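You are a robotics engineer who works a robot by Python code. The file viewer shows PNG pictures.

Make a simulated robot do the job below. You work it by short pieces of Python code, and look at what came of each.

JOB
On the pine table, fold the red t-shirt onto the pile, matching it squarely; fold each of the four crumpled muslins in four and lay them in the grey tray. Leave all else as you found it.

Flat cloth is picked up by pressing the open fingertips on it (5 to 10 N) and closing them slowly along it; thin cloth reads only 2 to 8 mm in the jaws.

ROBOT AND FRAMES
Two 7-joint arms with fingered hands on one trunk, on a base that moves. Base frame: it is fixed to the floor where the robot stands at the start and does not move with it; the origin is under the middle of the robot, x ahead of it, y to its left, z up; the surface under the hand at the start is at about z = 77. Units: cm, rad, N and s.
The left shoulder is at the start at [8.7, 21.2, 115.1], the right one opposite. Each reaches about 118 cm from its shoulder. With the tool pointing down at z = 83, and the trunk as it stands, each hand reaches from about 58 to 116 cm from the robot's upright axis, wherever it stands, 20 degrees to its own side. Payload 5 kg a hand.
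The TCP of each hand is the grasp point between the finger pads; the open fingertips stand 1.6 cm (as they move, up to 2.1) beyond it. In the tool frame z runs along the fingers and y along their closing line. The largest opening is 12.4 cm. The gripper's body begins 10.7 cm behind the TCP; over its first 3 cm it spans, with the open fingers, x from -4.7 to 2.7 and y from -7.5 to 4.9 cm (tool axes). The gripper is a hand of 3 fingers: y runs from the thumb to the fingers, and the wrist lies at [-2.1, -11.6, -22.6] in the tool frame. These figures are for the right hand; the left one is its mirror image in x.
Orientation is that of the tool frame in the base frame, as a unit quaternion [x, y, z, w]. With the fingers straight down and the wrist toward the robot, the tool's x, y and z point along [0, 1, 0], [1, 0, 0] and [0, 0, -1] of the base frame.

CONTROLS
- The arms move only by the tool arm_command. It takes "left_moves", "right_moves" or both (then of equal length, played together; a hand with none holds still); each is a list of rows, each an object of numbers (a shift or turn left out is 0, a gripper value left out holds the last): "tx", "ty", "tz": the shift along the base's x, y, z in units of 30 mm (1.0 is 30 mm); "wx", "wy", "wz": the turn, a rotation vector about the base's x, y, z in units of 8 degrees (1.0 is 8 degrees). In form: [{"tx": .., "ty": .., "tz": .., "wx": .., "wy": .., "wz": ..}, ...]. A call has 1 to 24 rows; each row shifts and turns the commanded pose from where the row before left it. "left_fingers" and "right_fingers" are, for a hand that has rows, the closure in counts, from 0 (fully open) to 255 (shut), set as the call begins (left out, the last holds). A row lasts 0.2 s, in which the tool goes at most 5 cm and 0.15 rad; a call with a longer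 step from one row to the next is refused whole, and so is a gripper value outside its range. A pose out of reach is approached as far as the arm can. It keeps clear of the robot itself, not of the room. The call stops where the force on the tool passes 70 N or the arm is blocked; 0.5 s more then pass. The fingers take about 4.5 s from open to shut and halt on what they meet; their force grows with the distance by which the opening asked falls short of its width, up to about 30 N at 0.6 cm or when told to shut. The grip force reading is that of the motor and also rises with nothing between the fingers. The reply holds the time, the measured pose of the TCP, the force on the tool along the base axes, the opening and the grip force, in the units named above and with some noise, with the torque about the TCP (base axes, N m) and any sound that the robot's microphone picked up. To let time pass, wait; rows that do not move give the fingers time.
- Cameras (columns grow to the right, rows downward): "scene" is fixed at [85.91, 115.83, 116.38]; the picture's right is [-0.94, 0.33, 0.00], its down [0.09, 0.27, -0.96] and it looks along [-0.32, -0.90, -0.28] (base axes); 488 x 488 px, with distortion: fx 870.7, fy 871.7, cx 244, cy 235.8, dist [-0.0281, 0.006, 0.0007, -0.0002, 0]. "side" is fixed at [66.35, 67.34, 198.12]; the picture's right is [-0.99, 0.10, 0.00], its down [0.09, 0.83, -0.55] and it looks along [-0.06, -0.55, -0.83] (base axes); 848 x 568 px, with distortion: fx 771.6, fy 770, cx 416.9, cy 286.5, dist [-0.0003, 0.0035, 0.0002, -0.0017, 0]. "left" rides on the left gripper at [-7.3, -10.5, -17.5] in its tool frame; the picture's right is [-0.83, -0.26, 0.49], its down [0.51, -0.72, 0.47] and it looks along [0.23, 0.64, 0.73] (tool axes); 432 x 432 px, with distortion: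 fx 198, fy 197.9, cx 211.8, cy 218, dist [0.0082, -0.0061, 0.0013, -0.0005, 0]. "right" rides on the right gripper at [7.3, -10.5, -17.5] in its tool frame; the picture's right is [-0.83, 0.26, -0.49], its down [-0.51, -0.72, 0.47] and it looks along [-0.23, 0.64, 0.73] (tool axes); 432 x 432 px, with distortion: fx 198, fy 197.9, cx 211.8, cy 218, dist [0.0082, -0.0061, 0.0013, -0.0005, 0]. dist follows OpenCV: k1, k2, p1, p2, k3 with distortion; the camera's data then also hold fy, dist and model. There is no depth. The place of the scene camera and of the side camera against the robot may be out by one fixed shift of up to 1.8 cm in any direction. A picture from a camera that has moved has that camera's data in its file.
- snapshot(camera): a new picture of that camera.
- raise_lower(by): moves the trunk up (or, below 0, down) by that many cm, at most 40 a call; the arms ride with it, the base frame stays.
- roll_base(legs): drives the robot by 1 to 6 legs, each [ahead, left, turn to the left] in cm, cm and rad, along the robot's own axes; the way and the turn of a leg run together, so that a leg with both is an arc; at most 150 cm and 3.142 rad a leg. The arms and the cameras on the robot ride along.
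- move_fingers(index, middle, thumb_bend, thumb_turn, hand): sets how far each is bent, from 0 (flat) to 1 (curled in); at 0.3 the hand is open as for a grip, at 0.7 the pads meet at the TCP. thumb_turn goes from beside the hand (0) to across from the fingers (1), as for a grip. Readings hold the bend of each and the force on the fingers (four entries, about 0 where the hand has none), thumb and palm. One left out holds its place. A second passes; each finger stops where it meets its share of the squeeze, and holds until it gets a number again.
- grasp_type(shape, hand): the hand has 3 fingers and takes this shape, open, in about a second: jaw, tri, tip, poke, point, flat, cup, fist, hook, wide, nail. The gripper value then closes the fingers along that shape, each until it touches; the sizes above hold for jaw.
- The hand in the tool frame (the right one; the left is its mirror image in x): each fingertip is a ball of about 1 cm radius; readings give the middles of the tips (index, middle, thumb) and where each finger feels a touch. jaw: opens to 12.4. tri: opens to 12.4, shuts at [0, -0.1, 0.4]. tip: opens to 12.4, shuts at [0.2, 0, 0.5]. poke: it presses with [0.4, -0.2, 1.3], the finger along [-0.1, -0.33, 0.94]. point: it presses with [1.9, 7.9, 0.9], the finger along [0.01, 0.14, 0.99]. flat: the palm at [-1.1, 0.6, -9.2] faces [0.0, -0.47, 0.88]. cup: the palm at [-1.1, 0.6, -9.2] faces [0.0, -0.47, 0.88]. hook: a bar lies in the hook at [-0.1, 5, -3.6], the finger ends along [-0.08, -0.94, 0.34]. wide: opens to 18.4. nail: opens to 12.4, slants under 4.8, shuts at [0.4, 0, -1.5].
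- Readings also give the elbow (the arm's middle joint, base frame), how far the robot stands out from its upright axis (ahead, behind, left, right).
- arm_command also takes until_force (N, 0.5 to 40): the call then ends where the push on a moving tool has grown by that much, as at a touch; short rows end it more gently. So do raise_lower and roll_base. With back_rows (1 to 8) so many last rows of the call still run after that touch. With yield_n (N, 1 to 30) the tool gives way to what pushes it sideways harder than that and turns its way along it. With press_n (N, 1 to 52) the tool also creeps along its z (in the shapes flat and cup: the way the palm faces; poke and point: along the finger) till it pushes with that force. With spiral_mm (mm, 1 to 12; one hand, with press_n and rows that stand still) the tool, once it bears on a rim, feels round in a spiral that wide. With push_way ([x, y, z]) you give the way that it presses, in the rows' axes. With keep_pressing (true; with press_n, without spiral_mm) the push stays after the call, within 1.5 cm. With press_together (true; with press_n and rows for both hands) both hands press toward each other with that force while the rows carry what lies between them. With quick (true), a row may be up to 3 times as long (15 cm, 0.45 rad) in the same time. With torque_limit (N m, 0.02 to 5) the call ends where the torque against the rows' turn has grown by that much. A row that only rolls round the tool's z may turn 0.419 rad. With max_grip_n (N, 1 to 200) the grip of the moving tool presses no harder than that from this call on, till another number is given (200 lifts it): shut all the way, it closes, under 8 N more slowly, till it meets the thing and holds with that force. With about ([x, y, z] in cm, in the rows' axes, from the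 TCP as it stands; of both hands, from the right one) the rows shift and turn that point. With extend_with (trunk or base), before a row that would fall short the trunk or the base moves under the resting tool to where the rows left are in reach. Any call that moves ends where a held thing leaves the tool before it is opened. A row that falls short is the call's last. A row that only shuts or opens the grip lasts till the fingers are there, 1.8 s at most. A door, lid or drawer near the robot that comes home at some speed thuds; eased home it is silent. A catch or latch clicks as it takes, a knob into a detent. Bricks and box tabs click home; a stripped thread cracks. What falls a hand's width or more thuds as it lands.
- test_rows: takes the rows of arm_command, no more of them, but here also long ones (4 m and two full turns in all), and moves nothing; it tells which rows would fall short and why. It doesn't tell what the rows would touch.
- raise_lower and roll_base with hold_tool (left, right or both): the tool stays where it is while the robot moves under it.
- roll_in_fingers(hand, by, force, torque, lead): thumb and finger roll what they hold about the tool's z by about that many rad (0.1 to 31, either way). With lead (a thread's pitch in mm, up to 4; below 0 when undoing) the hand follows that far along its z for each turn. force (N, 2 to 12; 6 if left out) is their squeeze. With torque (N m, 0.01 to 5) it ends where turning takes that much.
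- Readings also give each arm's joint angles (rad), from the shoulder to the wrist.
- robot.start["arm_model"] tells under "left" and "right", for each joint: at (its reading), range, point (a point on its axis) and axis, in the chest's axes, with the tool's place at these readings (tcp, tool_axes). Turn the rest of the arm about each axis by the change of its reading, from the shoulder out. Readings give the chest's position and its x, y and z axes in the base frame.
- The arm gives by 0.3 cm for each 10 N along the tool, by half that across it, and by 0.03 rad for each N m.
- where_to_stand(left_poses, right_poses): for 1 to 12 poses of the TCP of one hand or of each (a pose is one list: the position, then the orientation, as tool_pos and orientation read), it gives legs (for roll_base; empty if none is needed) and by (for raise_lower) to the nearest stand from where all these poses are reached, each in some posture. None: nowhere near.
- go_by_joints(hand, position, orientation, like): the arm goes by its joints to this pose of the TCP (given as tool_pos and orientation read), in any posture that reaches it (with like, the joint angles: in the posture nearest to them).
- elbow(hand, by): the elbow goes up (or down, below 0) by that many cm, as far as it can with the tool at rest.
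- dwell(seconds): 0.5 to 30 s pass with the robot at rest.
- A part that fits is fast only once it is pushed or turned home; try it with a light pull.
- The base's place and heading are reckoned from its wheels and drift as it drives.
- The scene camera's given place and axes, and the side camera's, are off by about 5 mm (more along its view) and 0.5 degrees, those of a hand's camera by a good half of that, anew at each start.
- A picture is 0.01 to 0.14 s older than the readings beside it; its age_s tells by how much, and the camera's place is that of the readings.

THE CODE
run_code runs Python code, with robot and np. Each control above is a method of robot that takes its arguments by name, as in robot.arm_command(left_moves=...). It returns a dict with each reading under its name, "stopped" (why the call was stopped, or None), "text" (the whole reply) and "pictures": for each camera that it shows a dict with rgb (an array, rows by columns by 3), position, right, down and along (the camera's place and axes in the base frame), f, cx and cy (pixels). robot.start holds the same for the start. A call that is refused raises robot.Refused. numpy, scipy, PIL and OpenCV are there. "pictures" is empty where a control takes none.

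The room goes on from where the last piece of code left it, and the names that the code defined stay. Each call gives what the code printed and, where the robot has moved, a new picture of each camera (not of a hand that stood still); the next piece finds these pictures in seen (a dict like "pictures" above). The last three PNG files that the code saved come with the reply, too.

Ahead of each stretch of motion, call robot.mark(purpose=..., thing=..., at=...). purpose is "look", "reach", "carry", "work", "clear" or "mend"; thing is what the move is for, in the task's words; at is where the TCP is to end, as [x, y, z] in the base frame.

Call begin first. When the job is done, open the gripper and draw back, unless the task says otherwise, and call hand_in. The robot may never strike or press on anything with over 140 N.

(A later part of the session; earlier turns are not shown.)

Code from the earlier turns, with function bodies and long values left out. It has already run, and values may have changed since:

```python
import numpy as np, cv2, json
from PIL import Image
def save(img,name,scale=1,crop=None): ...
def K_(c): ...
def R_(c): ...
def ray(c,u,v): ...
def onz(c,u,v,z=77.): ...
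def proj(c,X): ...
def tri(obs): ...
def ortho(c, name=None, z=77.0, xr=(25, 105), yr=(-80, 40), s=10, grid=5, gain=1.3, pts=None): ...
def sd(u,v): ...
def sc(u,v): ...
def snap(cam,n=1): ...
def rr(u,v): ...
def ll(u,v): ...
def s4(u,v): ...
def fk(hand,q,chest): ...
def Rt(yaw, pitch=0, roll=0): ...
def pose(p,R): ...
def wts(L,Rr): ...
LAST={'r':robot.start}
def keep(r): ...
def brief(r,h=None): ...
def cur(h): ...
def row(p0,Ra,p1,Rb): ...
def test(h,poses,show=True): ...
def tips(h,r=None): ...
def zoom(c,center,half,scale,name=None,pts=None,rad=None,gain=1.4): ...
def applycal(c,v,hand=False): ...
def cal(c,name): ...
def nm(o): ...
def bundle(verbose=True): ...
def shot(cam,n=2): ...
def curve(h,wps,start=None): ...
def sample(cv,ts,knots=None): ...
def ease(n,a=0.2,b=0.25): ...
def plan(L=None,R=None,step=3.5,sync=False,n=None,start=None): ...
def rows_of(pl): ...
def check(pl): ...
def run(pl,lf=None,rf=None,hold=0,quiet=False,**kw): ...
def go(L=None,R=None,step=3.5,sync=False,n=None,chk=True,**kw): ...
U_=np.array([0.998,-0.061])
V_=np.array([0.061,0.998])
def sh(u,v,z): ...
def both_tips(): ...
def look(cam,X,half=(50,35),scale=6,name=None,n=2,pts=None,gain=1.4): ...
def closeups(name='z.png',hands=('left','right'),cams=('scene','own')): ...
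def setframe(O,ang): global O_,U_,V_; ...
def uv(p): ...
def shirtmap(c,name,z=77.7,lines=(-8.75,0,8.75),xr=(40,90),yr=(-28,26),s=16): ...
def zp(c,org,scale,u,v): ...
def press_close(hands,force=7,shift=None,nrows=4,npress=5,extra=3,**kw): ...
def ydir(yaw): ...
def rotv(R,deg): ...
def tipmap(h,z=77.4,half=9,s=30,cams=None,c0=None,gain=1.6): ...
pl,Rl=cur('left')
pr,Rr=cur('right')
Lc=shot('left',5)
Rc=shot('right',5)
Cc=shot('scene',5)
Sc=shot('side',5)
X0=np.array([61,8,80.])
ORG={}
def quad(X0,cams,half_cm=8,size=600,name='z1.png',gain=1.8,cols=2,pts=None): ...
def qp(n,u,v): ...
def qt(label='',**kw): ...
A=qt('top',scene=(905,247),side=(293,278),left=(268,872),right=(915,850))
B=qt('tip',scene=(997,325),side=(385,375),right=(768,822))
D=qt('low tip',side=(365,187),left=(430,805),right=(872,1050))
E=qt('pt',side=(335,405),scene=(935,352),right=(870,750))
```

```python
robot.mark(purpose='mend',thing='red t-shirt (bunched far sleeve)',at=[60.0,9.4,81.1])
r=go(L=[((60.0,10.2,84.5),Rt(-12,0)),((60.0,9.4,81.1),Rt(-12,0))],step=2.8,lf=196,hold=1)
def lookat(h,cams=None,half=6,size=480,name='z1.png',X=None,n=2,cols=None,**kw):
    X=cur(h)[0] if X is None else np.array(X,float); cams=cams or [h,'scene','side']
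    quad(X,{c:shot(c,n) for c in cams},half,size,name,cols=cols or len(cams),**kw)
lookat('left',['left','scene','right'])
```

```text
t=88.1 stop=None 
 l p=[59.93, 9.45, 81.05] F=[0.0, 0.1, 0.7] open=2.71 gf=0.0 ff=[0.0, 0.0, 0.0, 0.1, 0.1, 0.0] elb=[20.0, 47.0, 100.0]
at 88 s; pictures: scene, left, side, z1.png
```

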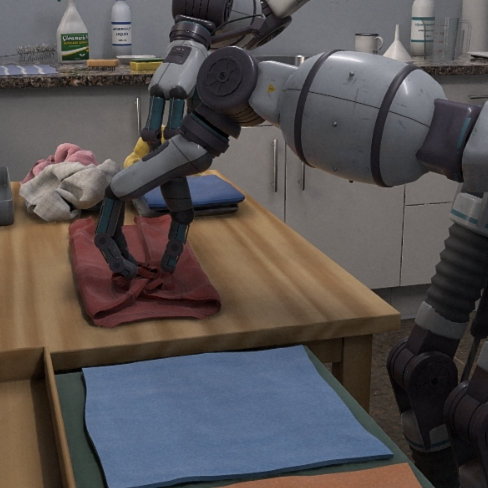

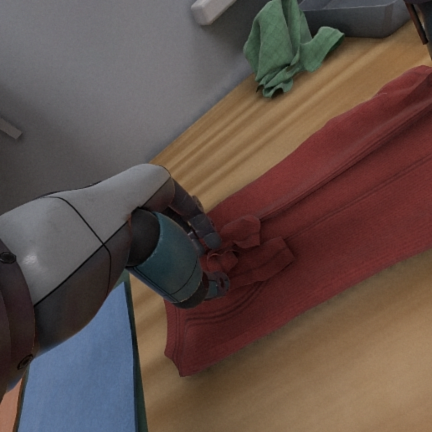

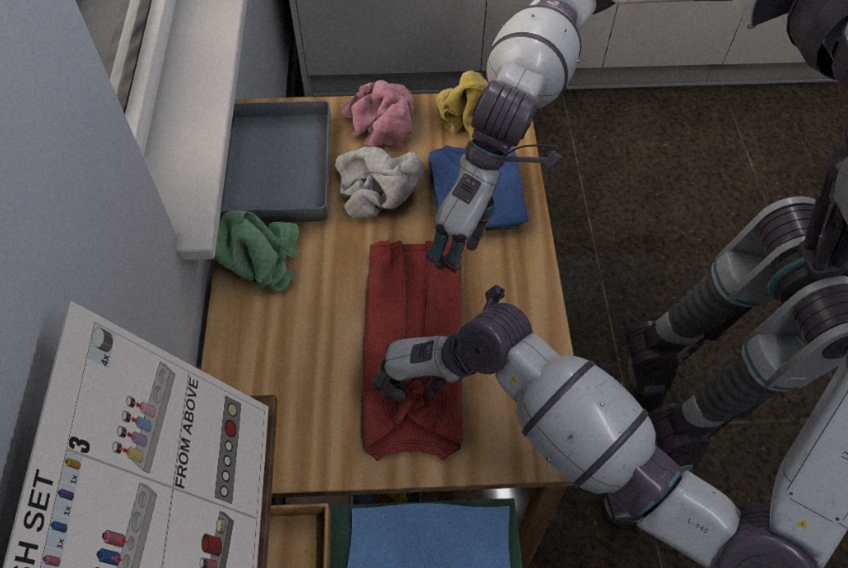

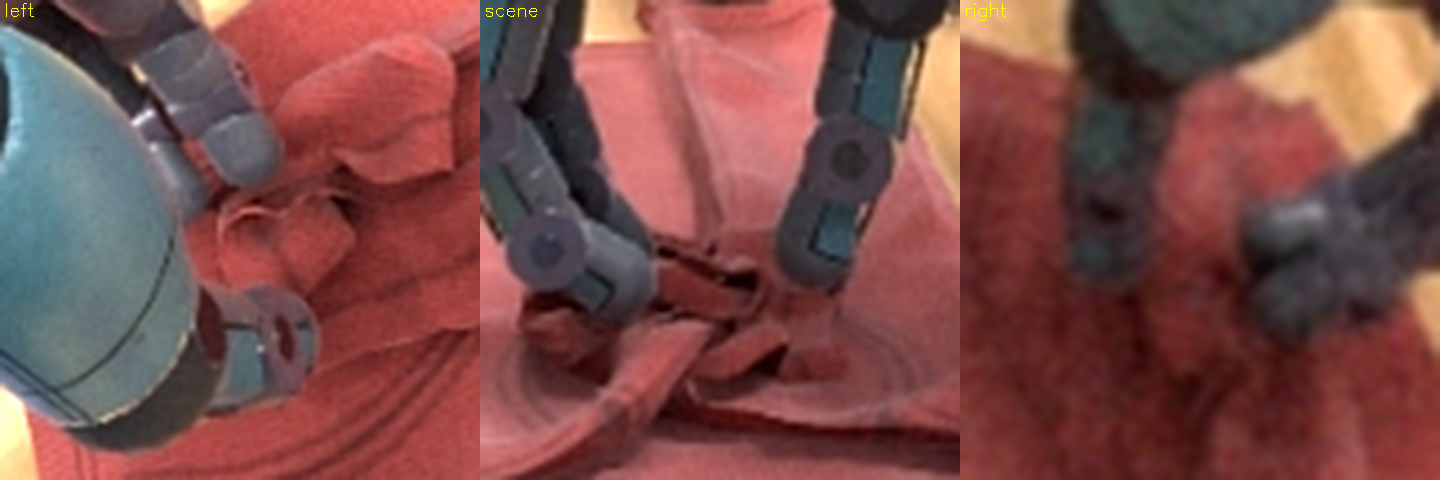

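```python
def held(h): return LAST['r'][h+'_gripper_force']>15
pl,Rl=cur('left')
r=go(L=[(pl+[0.8,-0.2,-0.4],Rl)],n=6,hold=2,lf=255,chk=False)
r=go(L=[(pl+[-0.3,0.2,1.8],Rl)],n=4,hold=0,chk=False)
if held('left'):
    r=go(L=[(sh(-3.8,33.3,82.2),Rt(-12,15))],step=1.2,hold=1,chk=False)
lookat('left',['left','scene','right'],half=8)
```

```text
t=90.1 stop=None 
 l p=[60.77, 9.2, 80.64] F=[-0.1, 0.6, 0.5] open=0.00 gf=29.6 ff=[0.0, 0.0, 0.1, 0.0, 0.1, 0.0] elb=[20.0, 46.0, 100.0]
t=92.1 stop=None 
 l p=[59.62, 9.63, 82.92] F=[-0.1, 0.5, -0.1] open=0.00 gf=2.9 ff=[0.0, 0.0, 0.0, 0.1, 0.0, 0.1] elb=[20.0, 47.0, 100.0]
at 92 s; pictures: scene, left, side, z1.png
```

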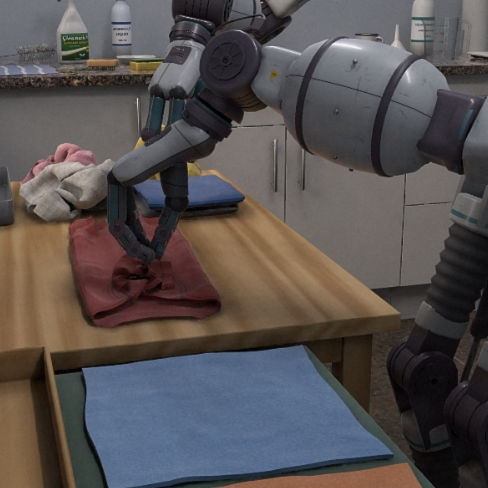

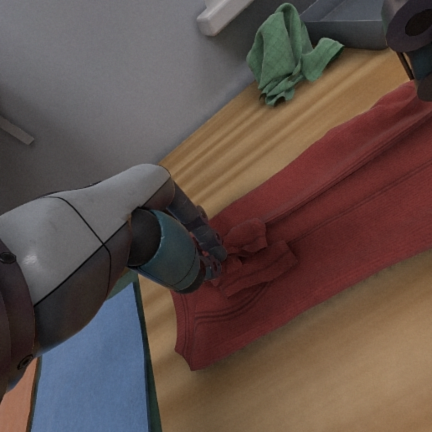

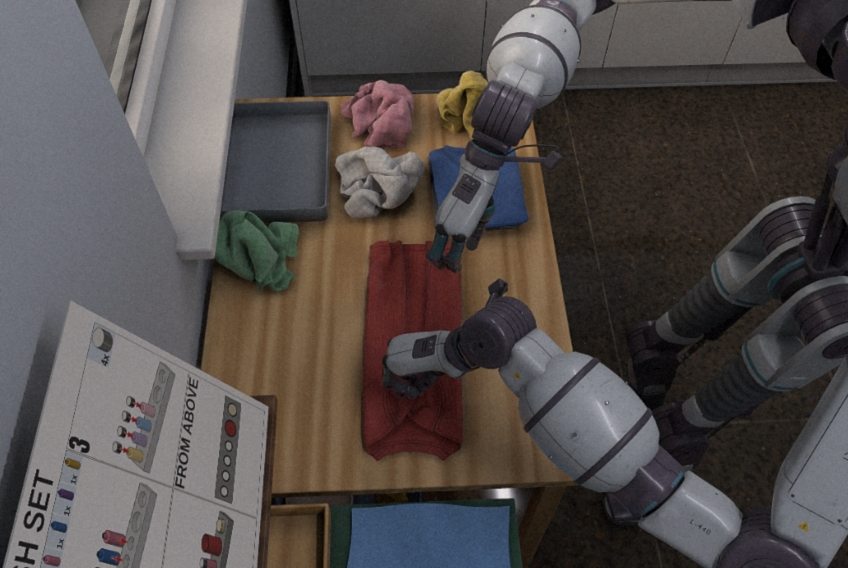

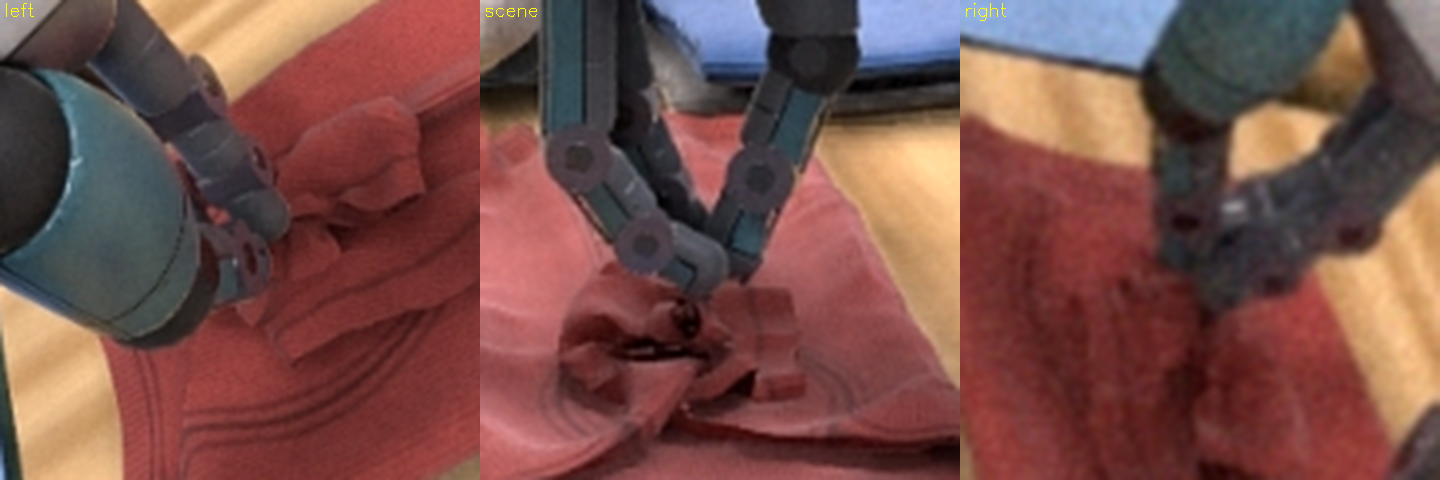

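```python
robot.mark(purpose='work',thing='red t-shirt (pat the sleeves flat)',at=[59.6,10.0,80])
r=go(L=[((59.6,10.0,83.2),Rt(-35,-42))],step=2,quiet=True)
r=keep(robot.arm_command(left_moves=[dict(tz=-0.14)]*10,until_force=10)); brief(r,'left')
lookat('left',['scene','right'],half=8,name='z2.png')
pl,Rl=cur('left')
r=go(L=[pl+[0,0,3],((62,19,86),Rt(-60,-10))],step=2.5,hold=1,lf=180)
lookat('left',['side','scene','left'],half=9,X=(60,10,79))
```

```text
t=96.3 stop=None 
 l p=[59.66, 9.97, 79.18] F=[-0.3, 0.9, 6.3] open=0.00 gf=29.4 ff=[0.1, 0.0, 0.0, 0.0, 0.0, 0.1] elb=[34.0, 38.0, 104.0]
t=98.6 stop=None 
 l p=[62.04, 19.0, 85.78] F=[-0.1, 0.5, 0.4] open=3.63 gf=0.1 ff=[0.0, 0.0, 0.1, 0.1, 0.1, 0.0] elb=[24.0, 53.0, 107.0]
at 99 s; pictures: scene, left, side, z2.png, z1.png
```

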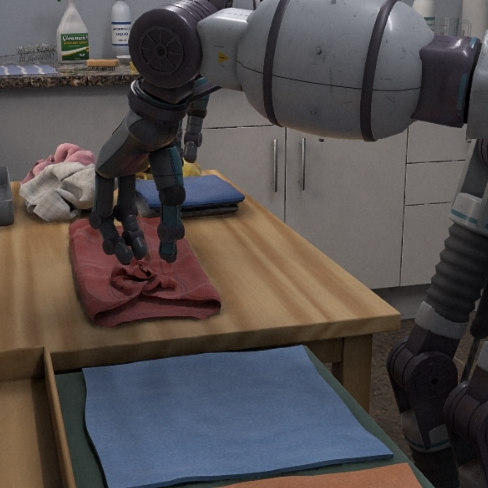

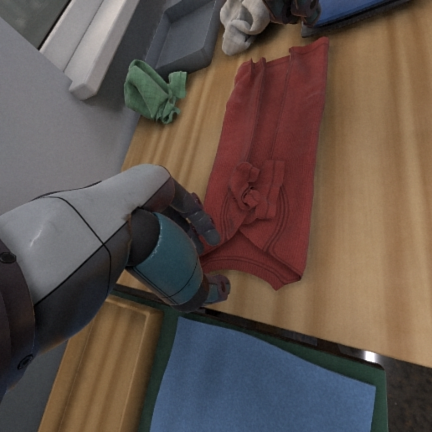

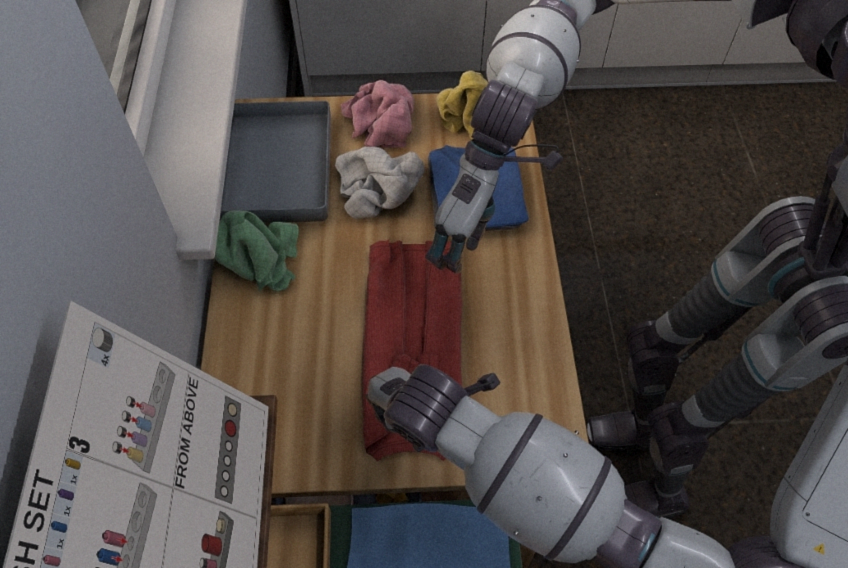

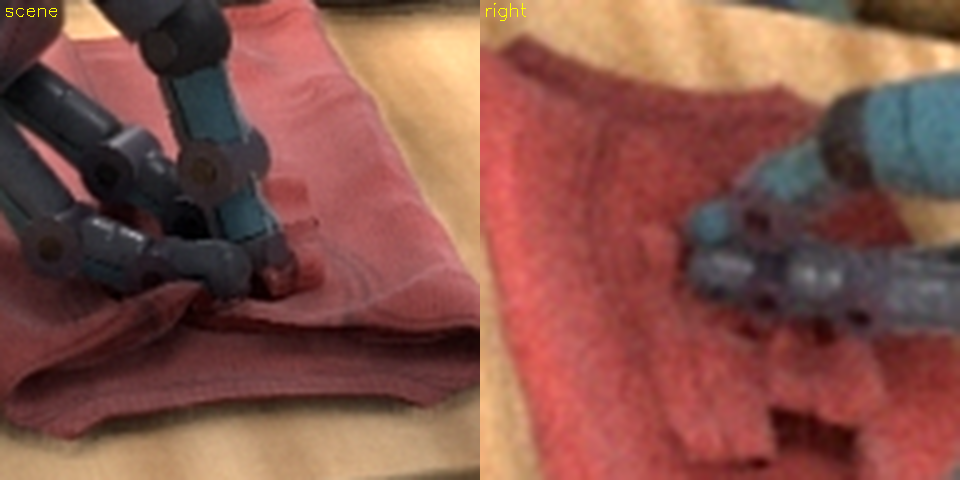

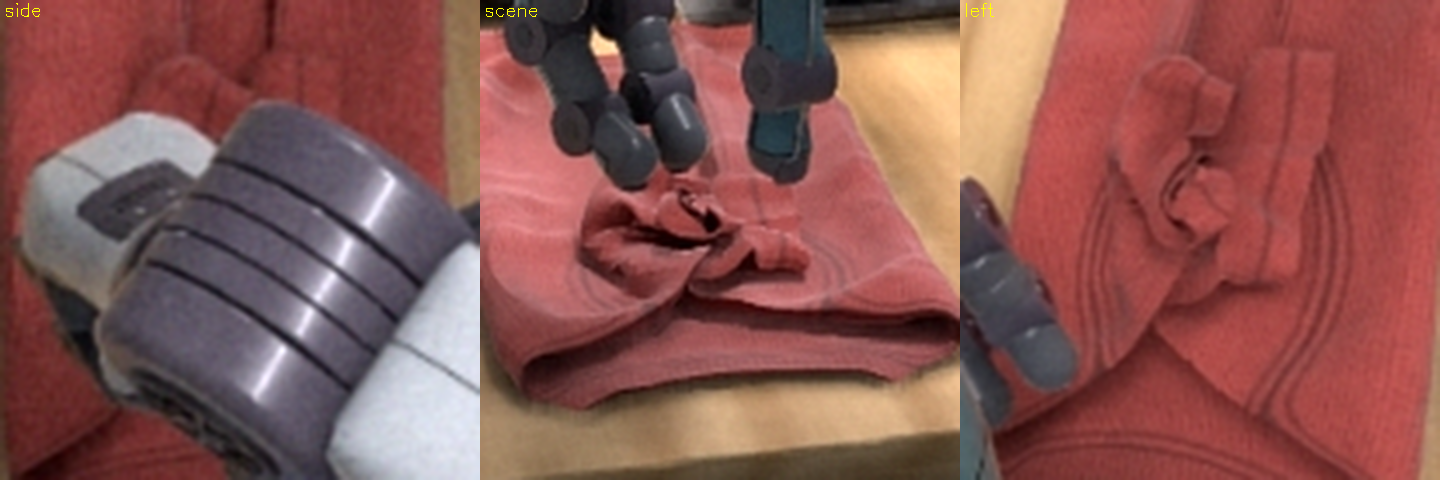

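```python
gl=sh(5.6,3.6,82.0); gr=sh(-6.3,3.6,82.0)
robot.mark(purpose='reach',thing='red t-shirt (hem corners)',at=sh(5.6,3.6,78.7).tolist())
pl_=plan(L=[(64,0,87),(gl,Rt(-96.7,0.5))],R=[(50.5,-16,87),(gr,Rt(83.3,1.2))],step=3)
print(check(pl_))
# test the rest of the fold from there, both hands together
def testseq(L=None,R=None):
    kw={}
    for h,w in (('left',L),('right',R)):
        if not w: continue
        p,Rm=cur(h); rows=[]
        for q,Q in w: rows.append(row(p,Rm,q,Q)); p,Rm=np.array(q,float),Q
        kw[h+'_moves']=rows
    t=robot.test_rows(**kw)['text']; print('OK' if 'every row is in reach' in t else t[:900])
testseq(L=[(gl,Rt(-96.7)),(sh(5.6,5.5,78.7),Rt(-96.7)),(sh(5.6,21,93),Rt(-96.7,15)),(sh(5.6,37,82),Rt(-96.7,30))],
        R=[(gr,Rt(83.3)),(sh(-6.3,5.5,78.7),Rt(83.3)),(sh(-6.3,21,93),Rt(83.3,-15)),(sh(-6.3,37,82),Rt(83.3,-30))])
testseq(L=[(sh(5.6,23,79),Rt(-96.7,-15)),((58,-15,105),Rt(-93,0)),((48.7,-38,103),Rt(-90,10)),((48.7,-24.5,83),Rt(-90,35))],
        R=[(sh(-6.3,23,79),Rt(83.3,15)),((46,-15,105),Rt(87,0)),((36.8,-38,103),Rt(90,-10)),((36.8,-24.5,83),Rt(90,-35))])
```

```text
True
OK
OK
at 99 s; pictures: scene, side
```

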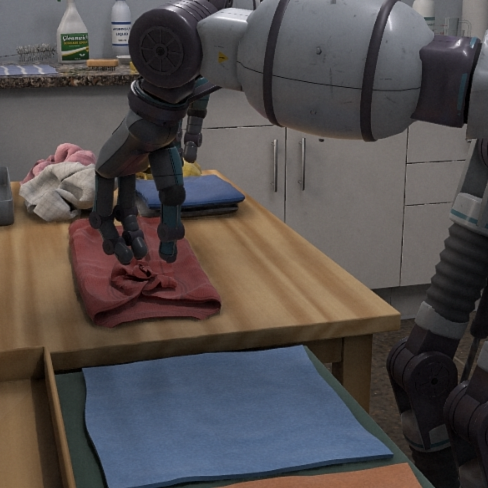

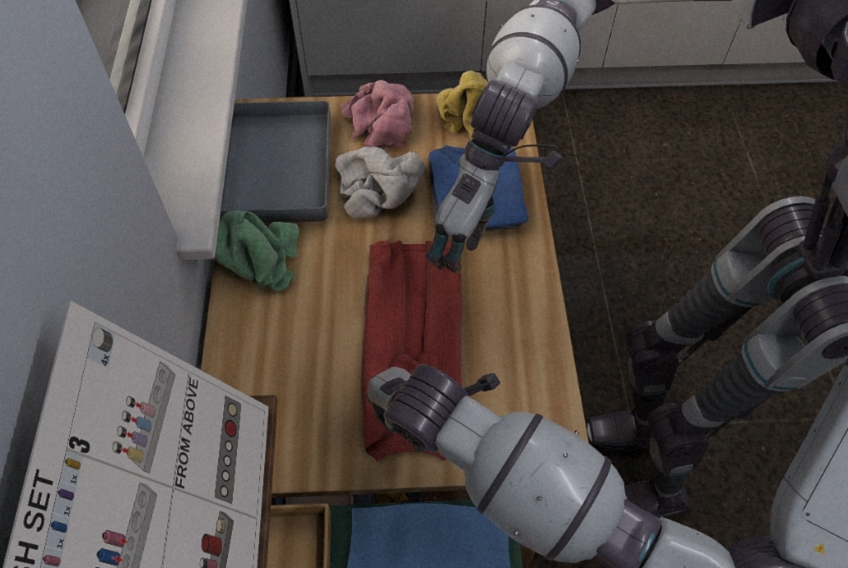

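```python
r=run(pl_,lf=180,rf=180,hold=1)
Lc=shot('left');Rc=shot('right');Sc=shot('side')
T=both_tips()
ims=[ortho(c,z=77.8,xr=(44,70),yr=(-30,-12),s=22,pts=T,gain=1.6) for c in (Lc,Rc,Sc)]
Image.fromarray(np.hstack(ims)).save('o1.png')
```

```text
t=102.6 stop=None 
 l p=[63.02, -20.08, 82.07] F=[-0.1, 0.8, 0.3] open=3.63 gf=0.1 ff=[0.0, 0.1, 0.0, 0.0, 0.0, 0.1] elb=[37.0, 24.0, 104.0] 
 r p=[51.28, -18.71, 82.02] F=[-0.3, 0.3, 0.1] open=3.60 gf=0.0 ff=[0.0, 0.0, 0.0, 0.0, 0.0, 0.0] elb=[20.0, -60.0, 114.0]
at 103 s; pictures: scene, right, left, side, o1.png
```

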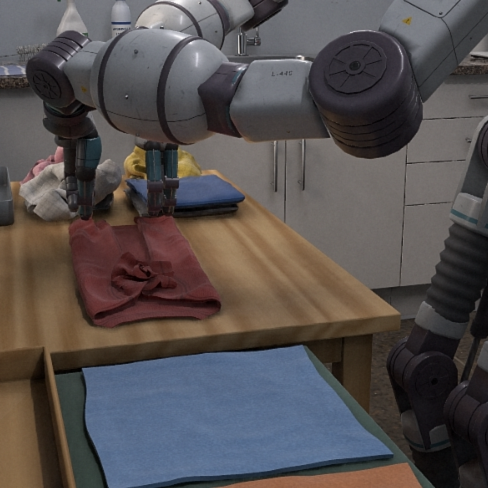

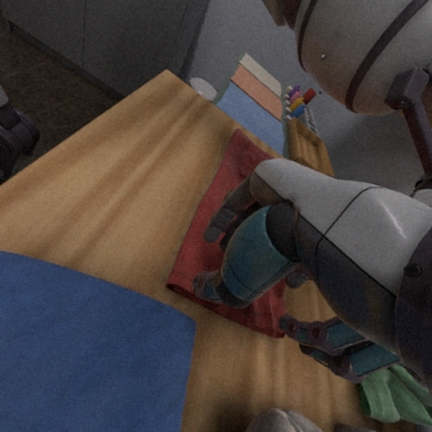

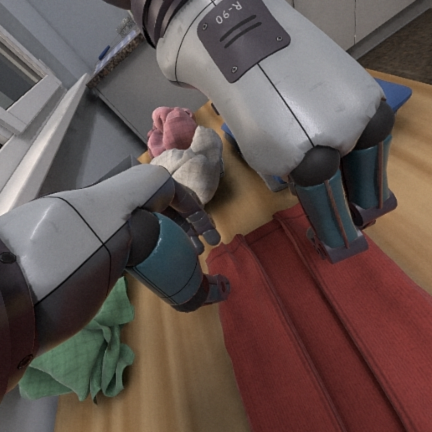

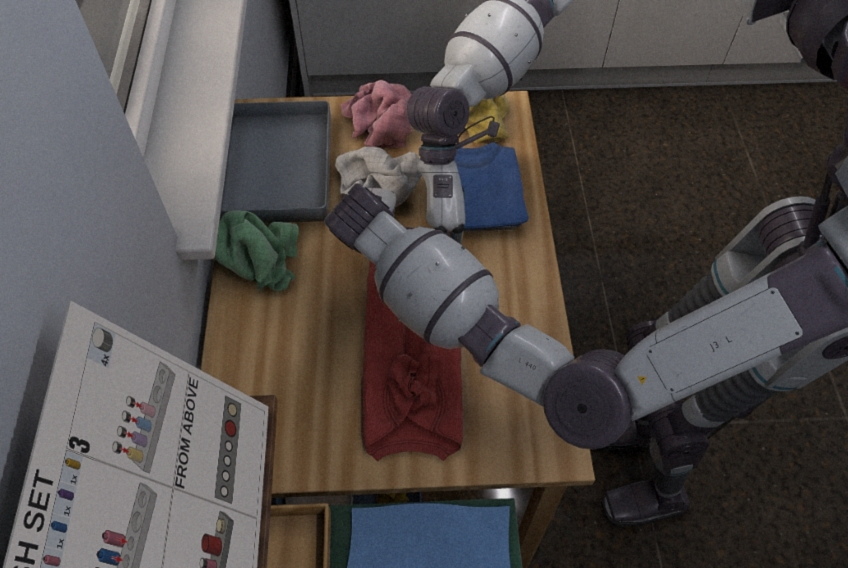

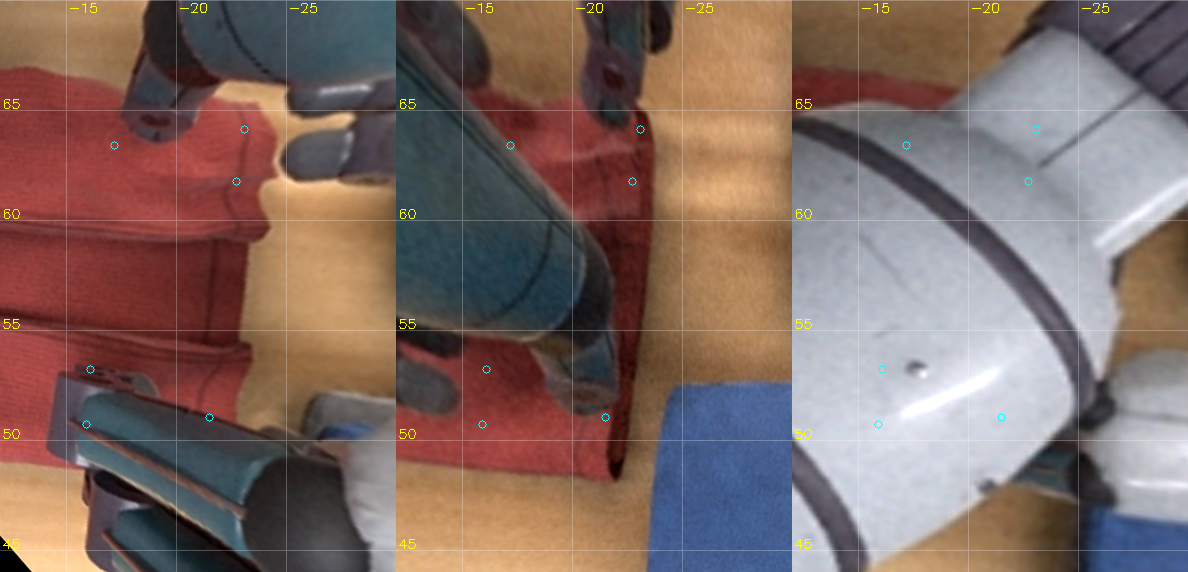

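```python
V3=np.append(V_,0);U3=np.append(U_,0)
r=go(L=[(sh(5.6,3.8,79.2),Rt(-96.7,0.5))],R=[(sh(-6.3,3.8,79.4),Rt(83.3,1.2))],step=1.5,chk=False,quiet=True)
r=press_close(['left','right'],7,{'left':2.0*V3,'right':2.3*V3},nrows=7,npress=4,extra=2)
pl,Rl0=cur('left');pr,Rr0=cur('right'); print(uv(pl),uv(pr))
robot.mark(purpose='work',thing='red t-shirt (fold in half)',at=sh(5.6,37,82).tolist())
r=go(L=[(pl+0.7*V3+[0,0,2.5],Rl0)],R=[(pr+0.7*V3+[0,0,2.5],Rr0)],n=4,chk=False,hold=0)
print(r['left_fingertips'],r['right_fingertips'])
lookat('left',['left','right','scene'],half=10,X=sh(0,6,80))
```

```text
t=104.8 stop=None 
 l p=[63.09, -19.94, 78.88] F=[0.8, 1.3, 7.5] open=3.43 gf=0.1 ff=[0.1, 0.1, 0.0, 0.0, 0.1, 0.0] elb=[36.0, 24.0, 103.0] 
 r p=[51.24, -18.46, 79.01] F=[0.0, -0.7, 6.8] open=3.70 gf=0.1 ff=[0.0, 0.0, 0.0, 0.0, 0.0, 0.0] elb=[20.0, -59.0, 112.0]
t=107.2 stop=None 
 l p=[63.28, -18.02, 78.85] F=[-2.8, 0.8, 7.1] open=0.00 gf=30.0 ff=[0.0, 0.1, 0.0, 0.1, 0.0, 0.0] elb=[36.0, 25.0, 102.0] 
 r p=[51.5, -16.14, 79.01] F=[0.8, -0.6, 5.7] open=0.00 gf=30.2 ff=[0.0, 0.1, 0.0, 0.0, 0.1, 0.0] elb=[21.0, -58.0, 111.0]
left [[-0.49, 0.87, 0.5], [1.79, 0.34, 0.53], [0.1, -1.1, 0.37]]
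right [[0.95, 0.41, 0.58], [-1.67, 0.21, 0.41], [-0.15, -1.6, 0.35]]
[5.56 5.67] [-6.36  6.16]
t=108.6 stop=None 
 l p=[63.41, -17.26, 80.99] F=[-0.5, 0.4, 0.0] open=0.00 gf=30.3 ff=[0.0, 0.1, 0.1, 0.0, 0.0, 0.1] elb=[36.0, 26.0, 103.0] 
 r p=[51.65, -15.48, 81.32] F=[-0.2, 0.4, -0.1] open=0.00 gf=29.7 ff=[0.0, 0.0, 0.0, 0.0, 0.1, 0.0] elb=[21.0, -58.0, 112.0]
[[-0.57, 0.93, 0.53], [1.43, 0.36, 0.48], [0.05, -1.11, 0.36]] [[0.82, 0.37, 0.54], [-1.26, 0.17, 0.54], [-0.01, -1.55, 0.38]]
at 109 s; pictures: scene, right, left, side, z1.png
```

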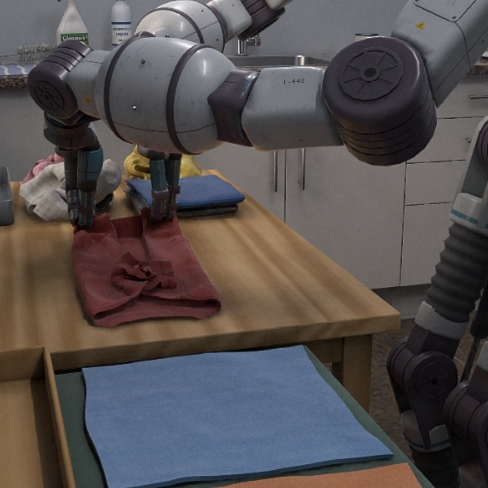

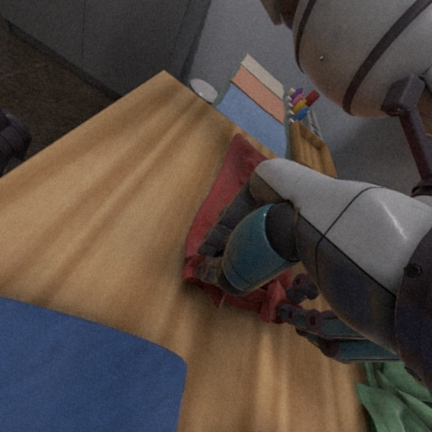

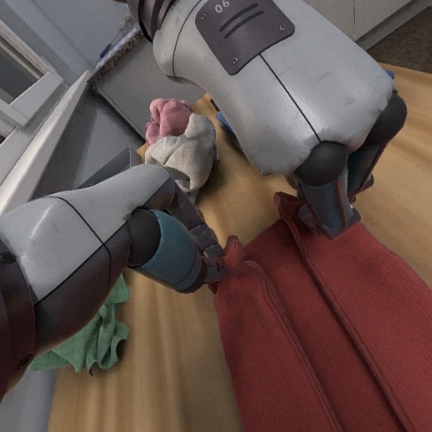

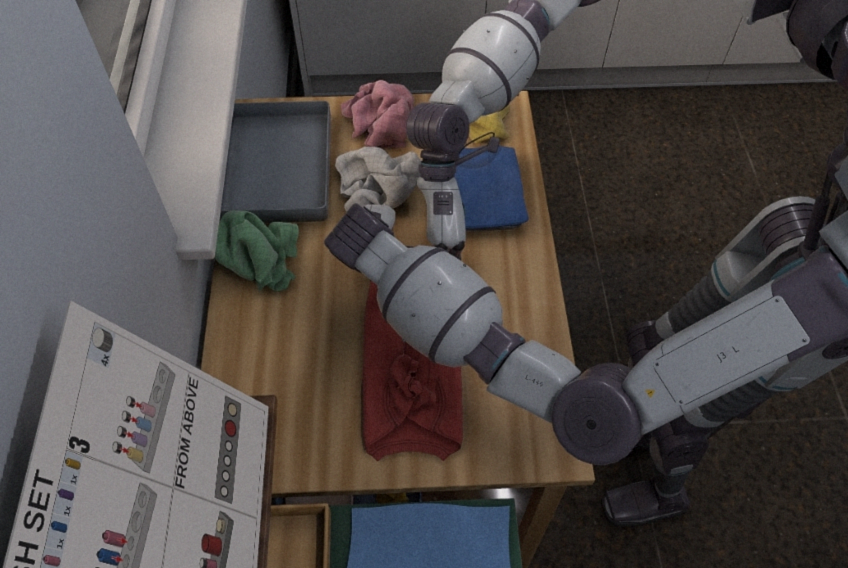

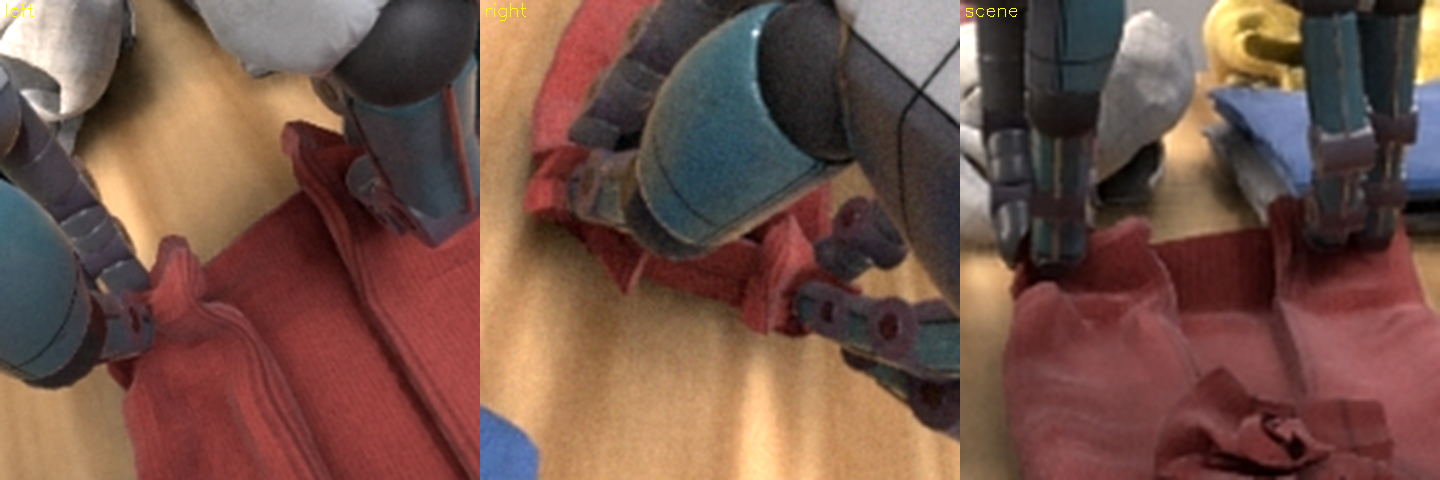

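```python
arc=[(10.8,86.8,4),(21,92,14),(30.3,88.6,23),(35.3,82.8,28)]
r=go(L=[(sh(5.6,v,z),Rt(-96.7,p)) for v,z,p in arc],R=[(sh(-6.3,v+0.2,z),Rt(83.3,-p)) for v,z,p in arc],step=2.6,sync=True,hold=1)
Lc=shot('left');Rc=shot('right');Sc=shot('side');Cc=shot('scene')
def vline(im,v,xr,yr,s):
    a=sh(-12,v,0);b=sh(12,v,0); cv2.line(im,(int((yr[1]-a[1])*s),int((xr[1]-a[0])*s)),(int((yr[1]-b[1])*s),int((xr[1]-b[0])*s)),(0,255,255),1); return im
ims=[vline(shirtmap(c,None,z=78.5,xr=(46,74),yr=(-8,26),lines=(-8.7,8.7),s=15),22,(46,74),(-8,26),15) for c in (Sc,Lc,Rc)]
Image.fromarray(np.hstack(ims)).save('o1.png'); zoom(Cc,(145,270),(90,65),4.5,'z1.png')
```

```text
t=112.9 stop=None 
 l p=[66.72, 11.39, 82.75] F=[-0.4, 0.9, 0.2] open=0.00 gf=29.5 ff=[0.0, 0.0, 0.0, 0.1, 0.1, 0.0] elb=[28.0, 42.0, 102.0] 
 r p=[54.96, 13.04, 82.76] F=[0.3, 0.9, 0.5] open=0.00 gf=30.0 ff=[0.1, 0.0, 0.1, 0.0, 0.0, 0.1] elb=[41.0, -28.0, 109.0]
z1.png origin 55 205 scale 4.5
at 113 s; pictures: scene, right, left, side, o1.png, z1.png
```

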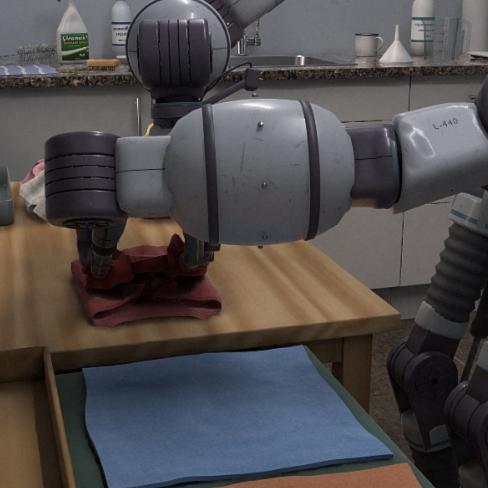

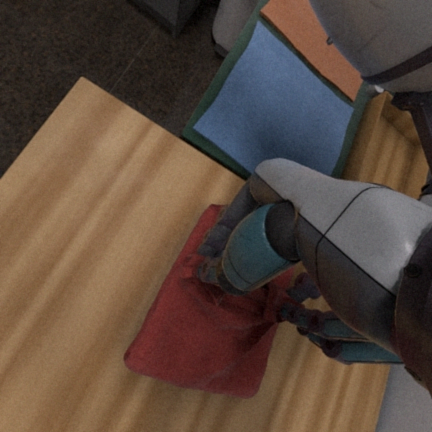

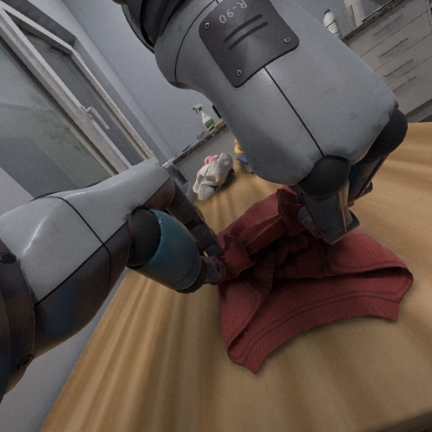

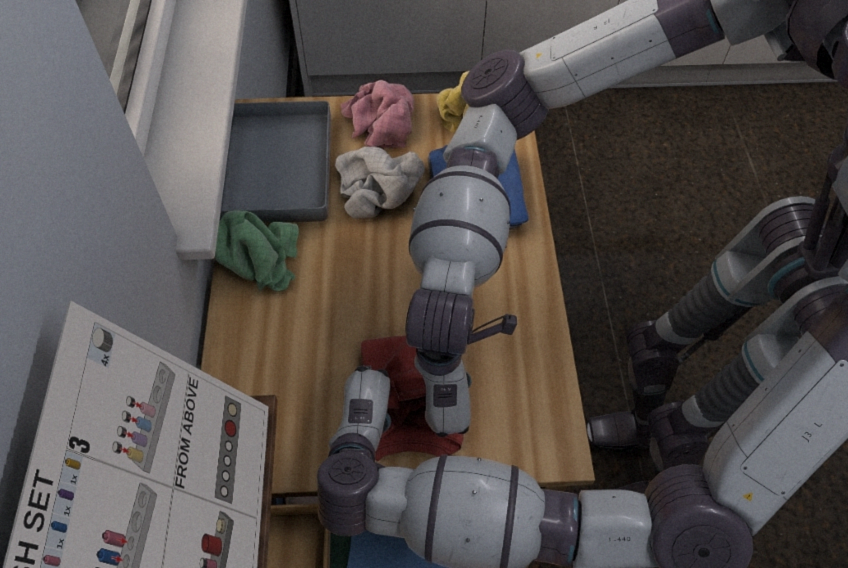

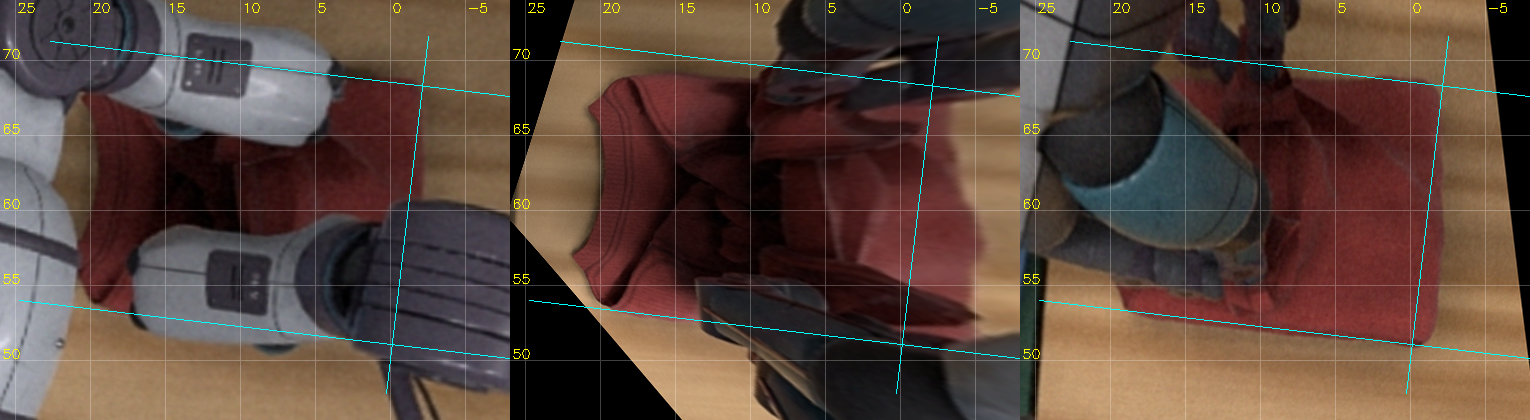

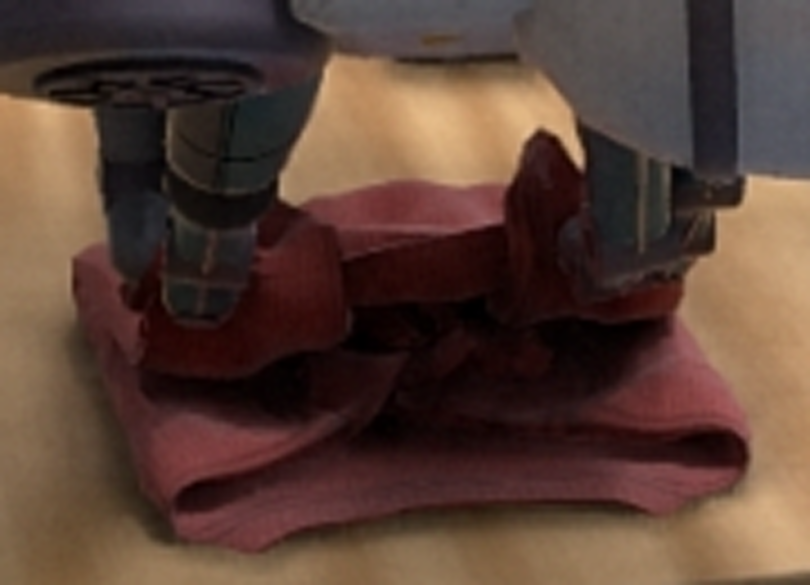

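```python
r=go(L=[(sh(5.6,35.9,81.8),Rt(-96.7,30))],R=[(sh(-6.5,38.6,81.9),Rt(83.3,-30))],n=5,hold=1,chk=False)
Rc=shot('right');Sc=shot('side');Cc=shot('scene')
ims=[vline(shirtmap(c,None,z=78.5,xr=(46,74),yr=(-8,26),lines=(-8.7,8.7),s=18),22,(46,74),(-8,26),18) for c in (Sc,Rc)]
Image.fromarray(np.hstack(ims)).save('o1.png')
```

```text
t=114.2 stop=None 
 l p=[66.9, 12.03, 81.85] F=[-0.8, 1.0, 0.5] open=0.00 gf=30.0 ff=[0.0, 0.0, 0.0, 0.1, 0.0, 0.0] elb=[28.0, 42.0, 102.0] 
 r p=[55.17, 16.16, 81.9] F=[0.6, -0.1, 0.1] open=0.00 gf=30.1 ff=[0.0, 0.0, 0.1, 0.0, 0.0, 0.0] elb=[41.0, -24.0, 109.0]
at 114 s; pictures: scene, right, left, side, o1.png
```

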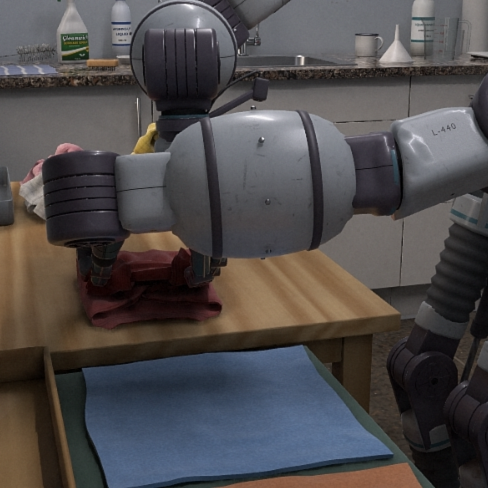

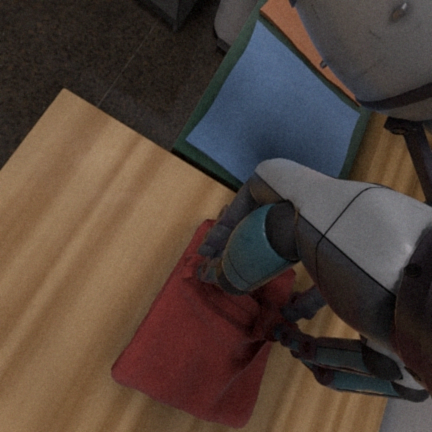

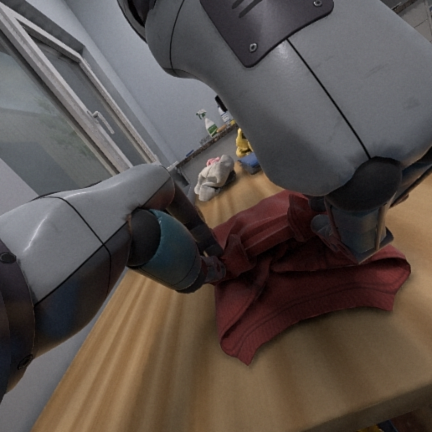

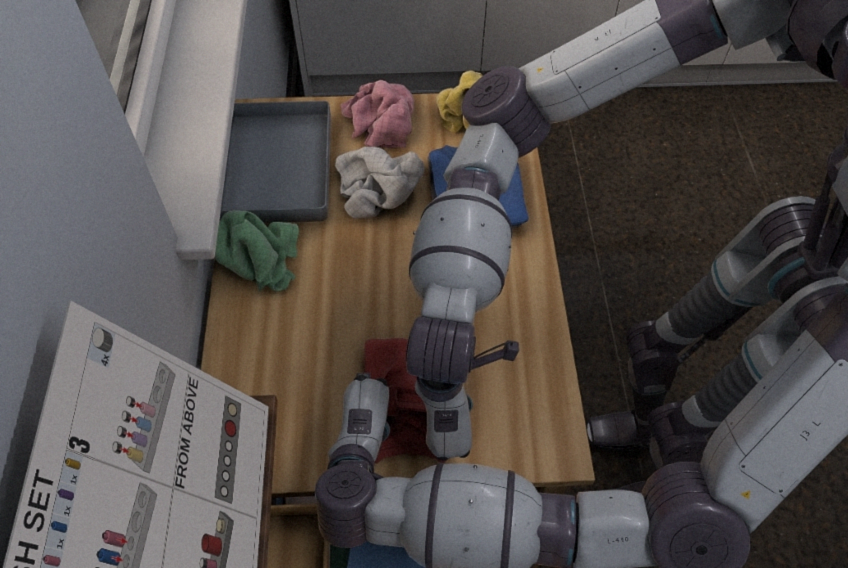

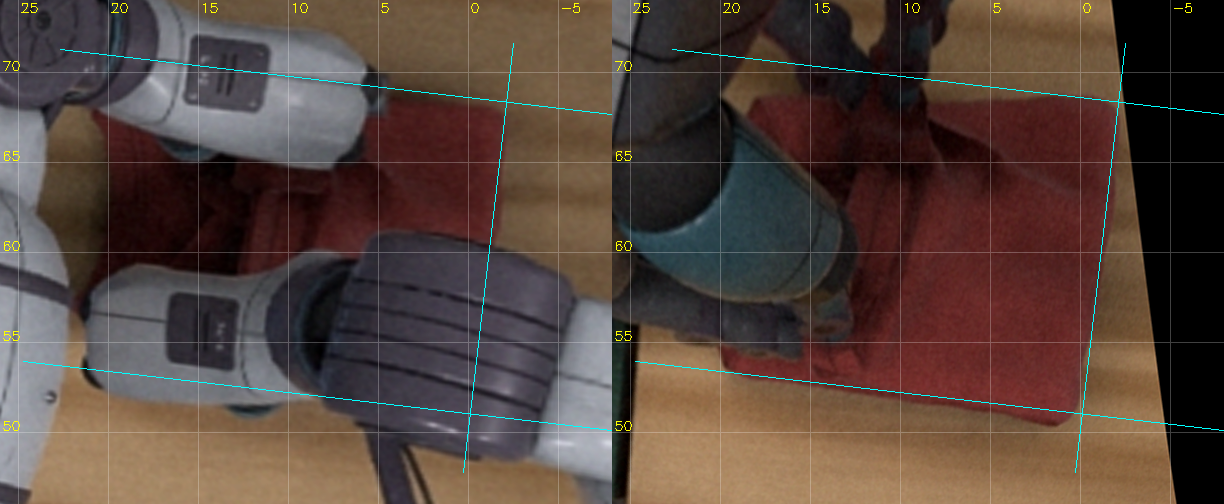

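```python
pl,Rl=cur('left');pr,Rr=cur('right')
robot.mark(purpose='reach',thing='red t-shirt (folded end)',at=sh(5.6,23.5,79).tolist())
r=go(L=[(pl+0.6*V3+[0,0,0.2],Rl)],R=[(pr+0.6*V3+[0,0,0.2],Rr)],n=4,hold=1,lf=170,rf=170,chk=False,quiet=True)
r=go(L=[pl+1.5*V3+[0,0,4.5],(sh(5.6,28,88),Rt(-96.7,5)),(sh(5.6,21,85.5),Rt(-96.7,-10))],R=[pr+1.5*V3+[0,0,4.5],(sh(-6.3,28.5,88),Rt(83.3,-5)),(sh(-6.3,21,85.5),Rt(83.3,10))],step=2.8,sync=True,hold=1)
lookat('left',['left','right','scene','side'],half=15,X=sh(0,31,79),size=560,cols=2)
```

```text
t=119.1 stop=None 
 l p=[65.08, -2.85, 85.51] F=[-0.1, 0.8, 0.2] open=4.22 gf=0.2 ff=[0.1, 0.1, 0.0, 0.0, 0.0, 0.0] elb=[37.0, 35.0, 106.0] 
 r p=[53.34, -1.38, 85.46] F=[-0.4, -0.1, 0.4] open=4.12 gf=0.1 ff=[0.1, 0.1, 0.1, 0.0, 0.0, 0.0] elb=[26.0, -51.0, 107.0]
at 119 s; pictures: scene, right, left, side, z1.png
```

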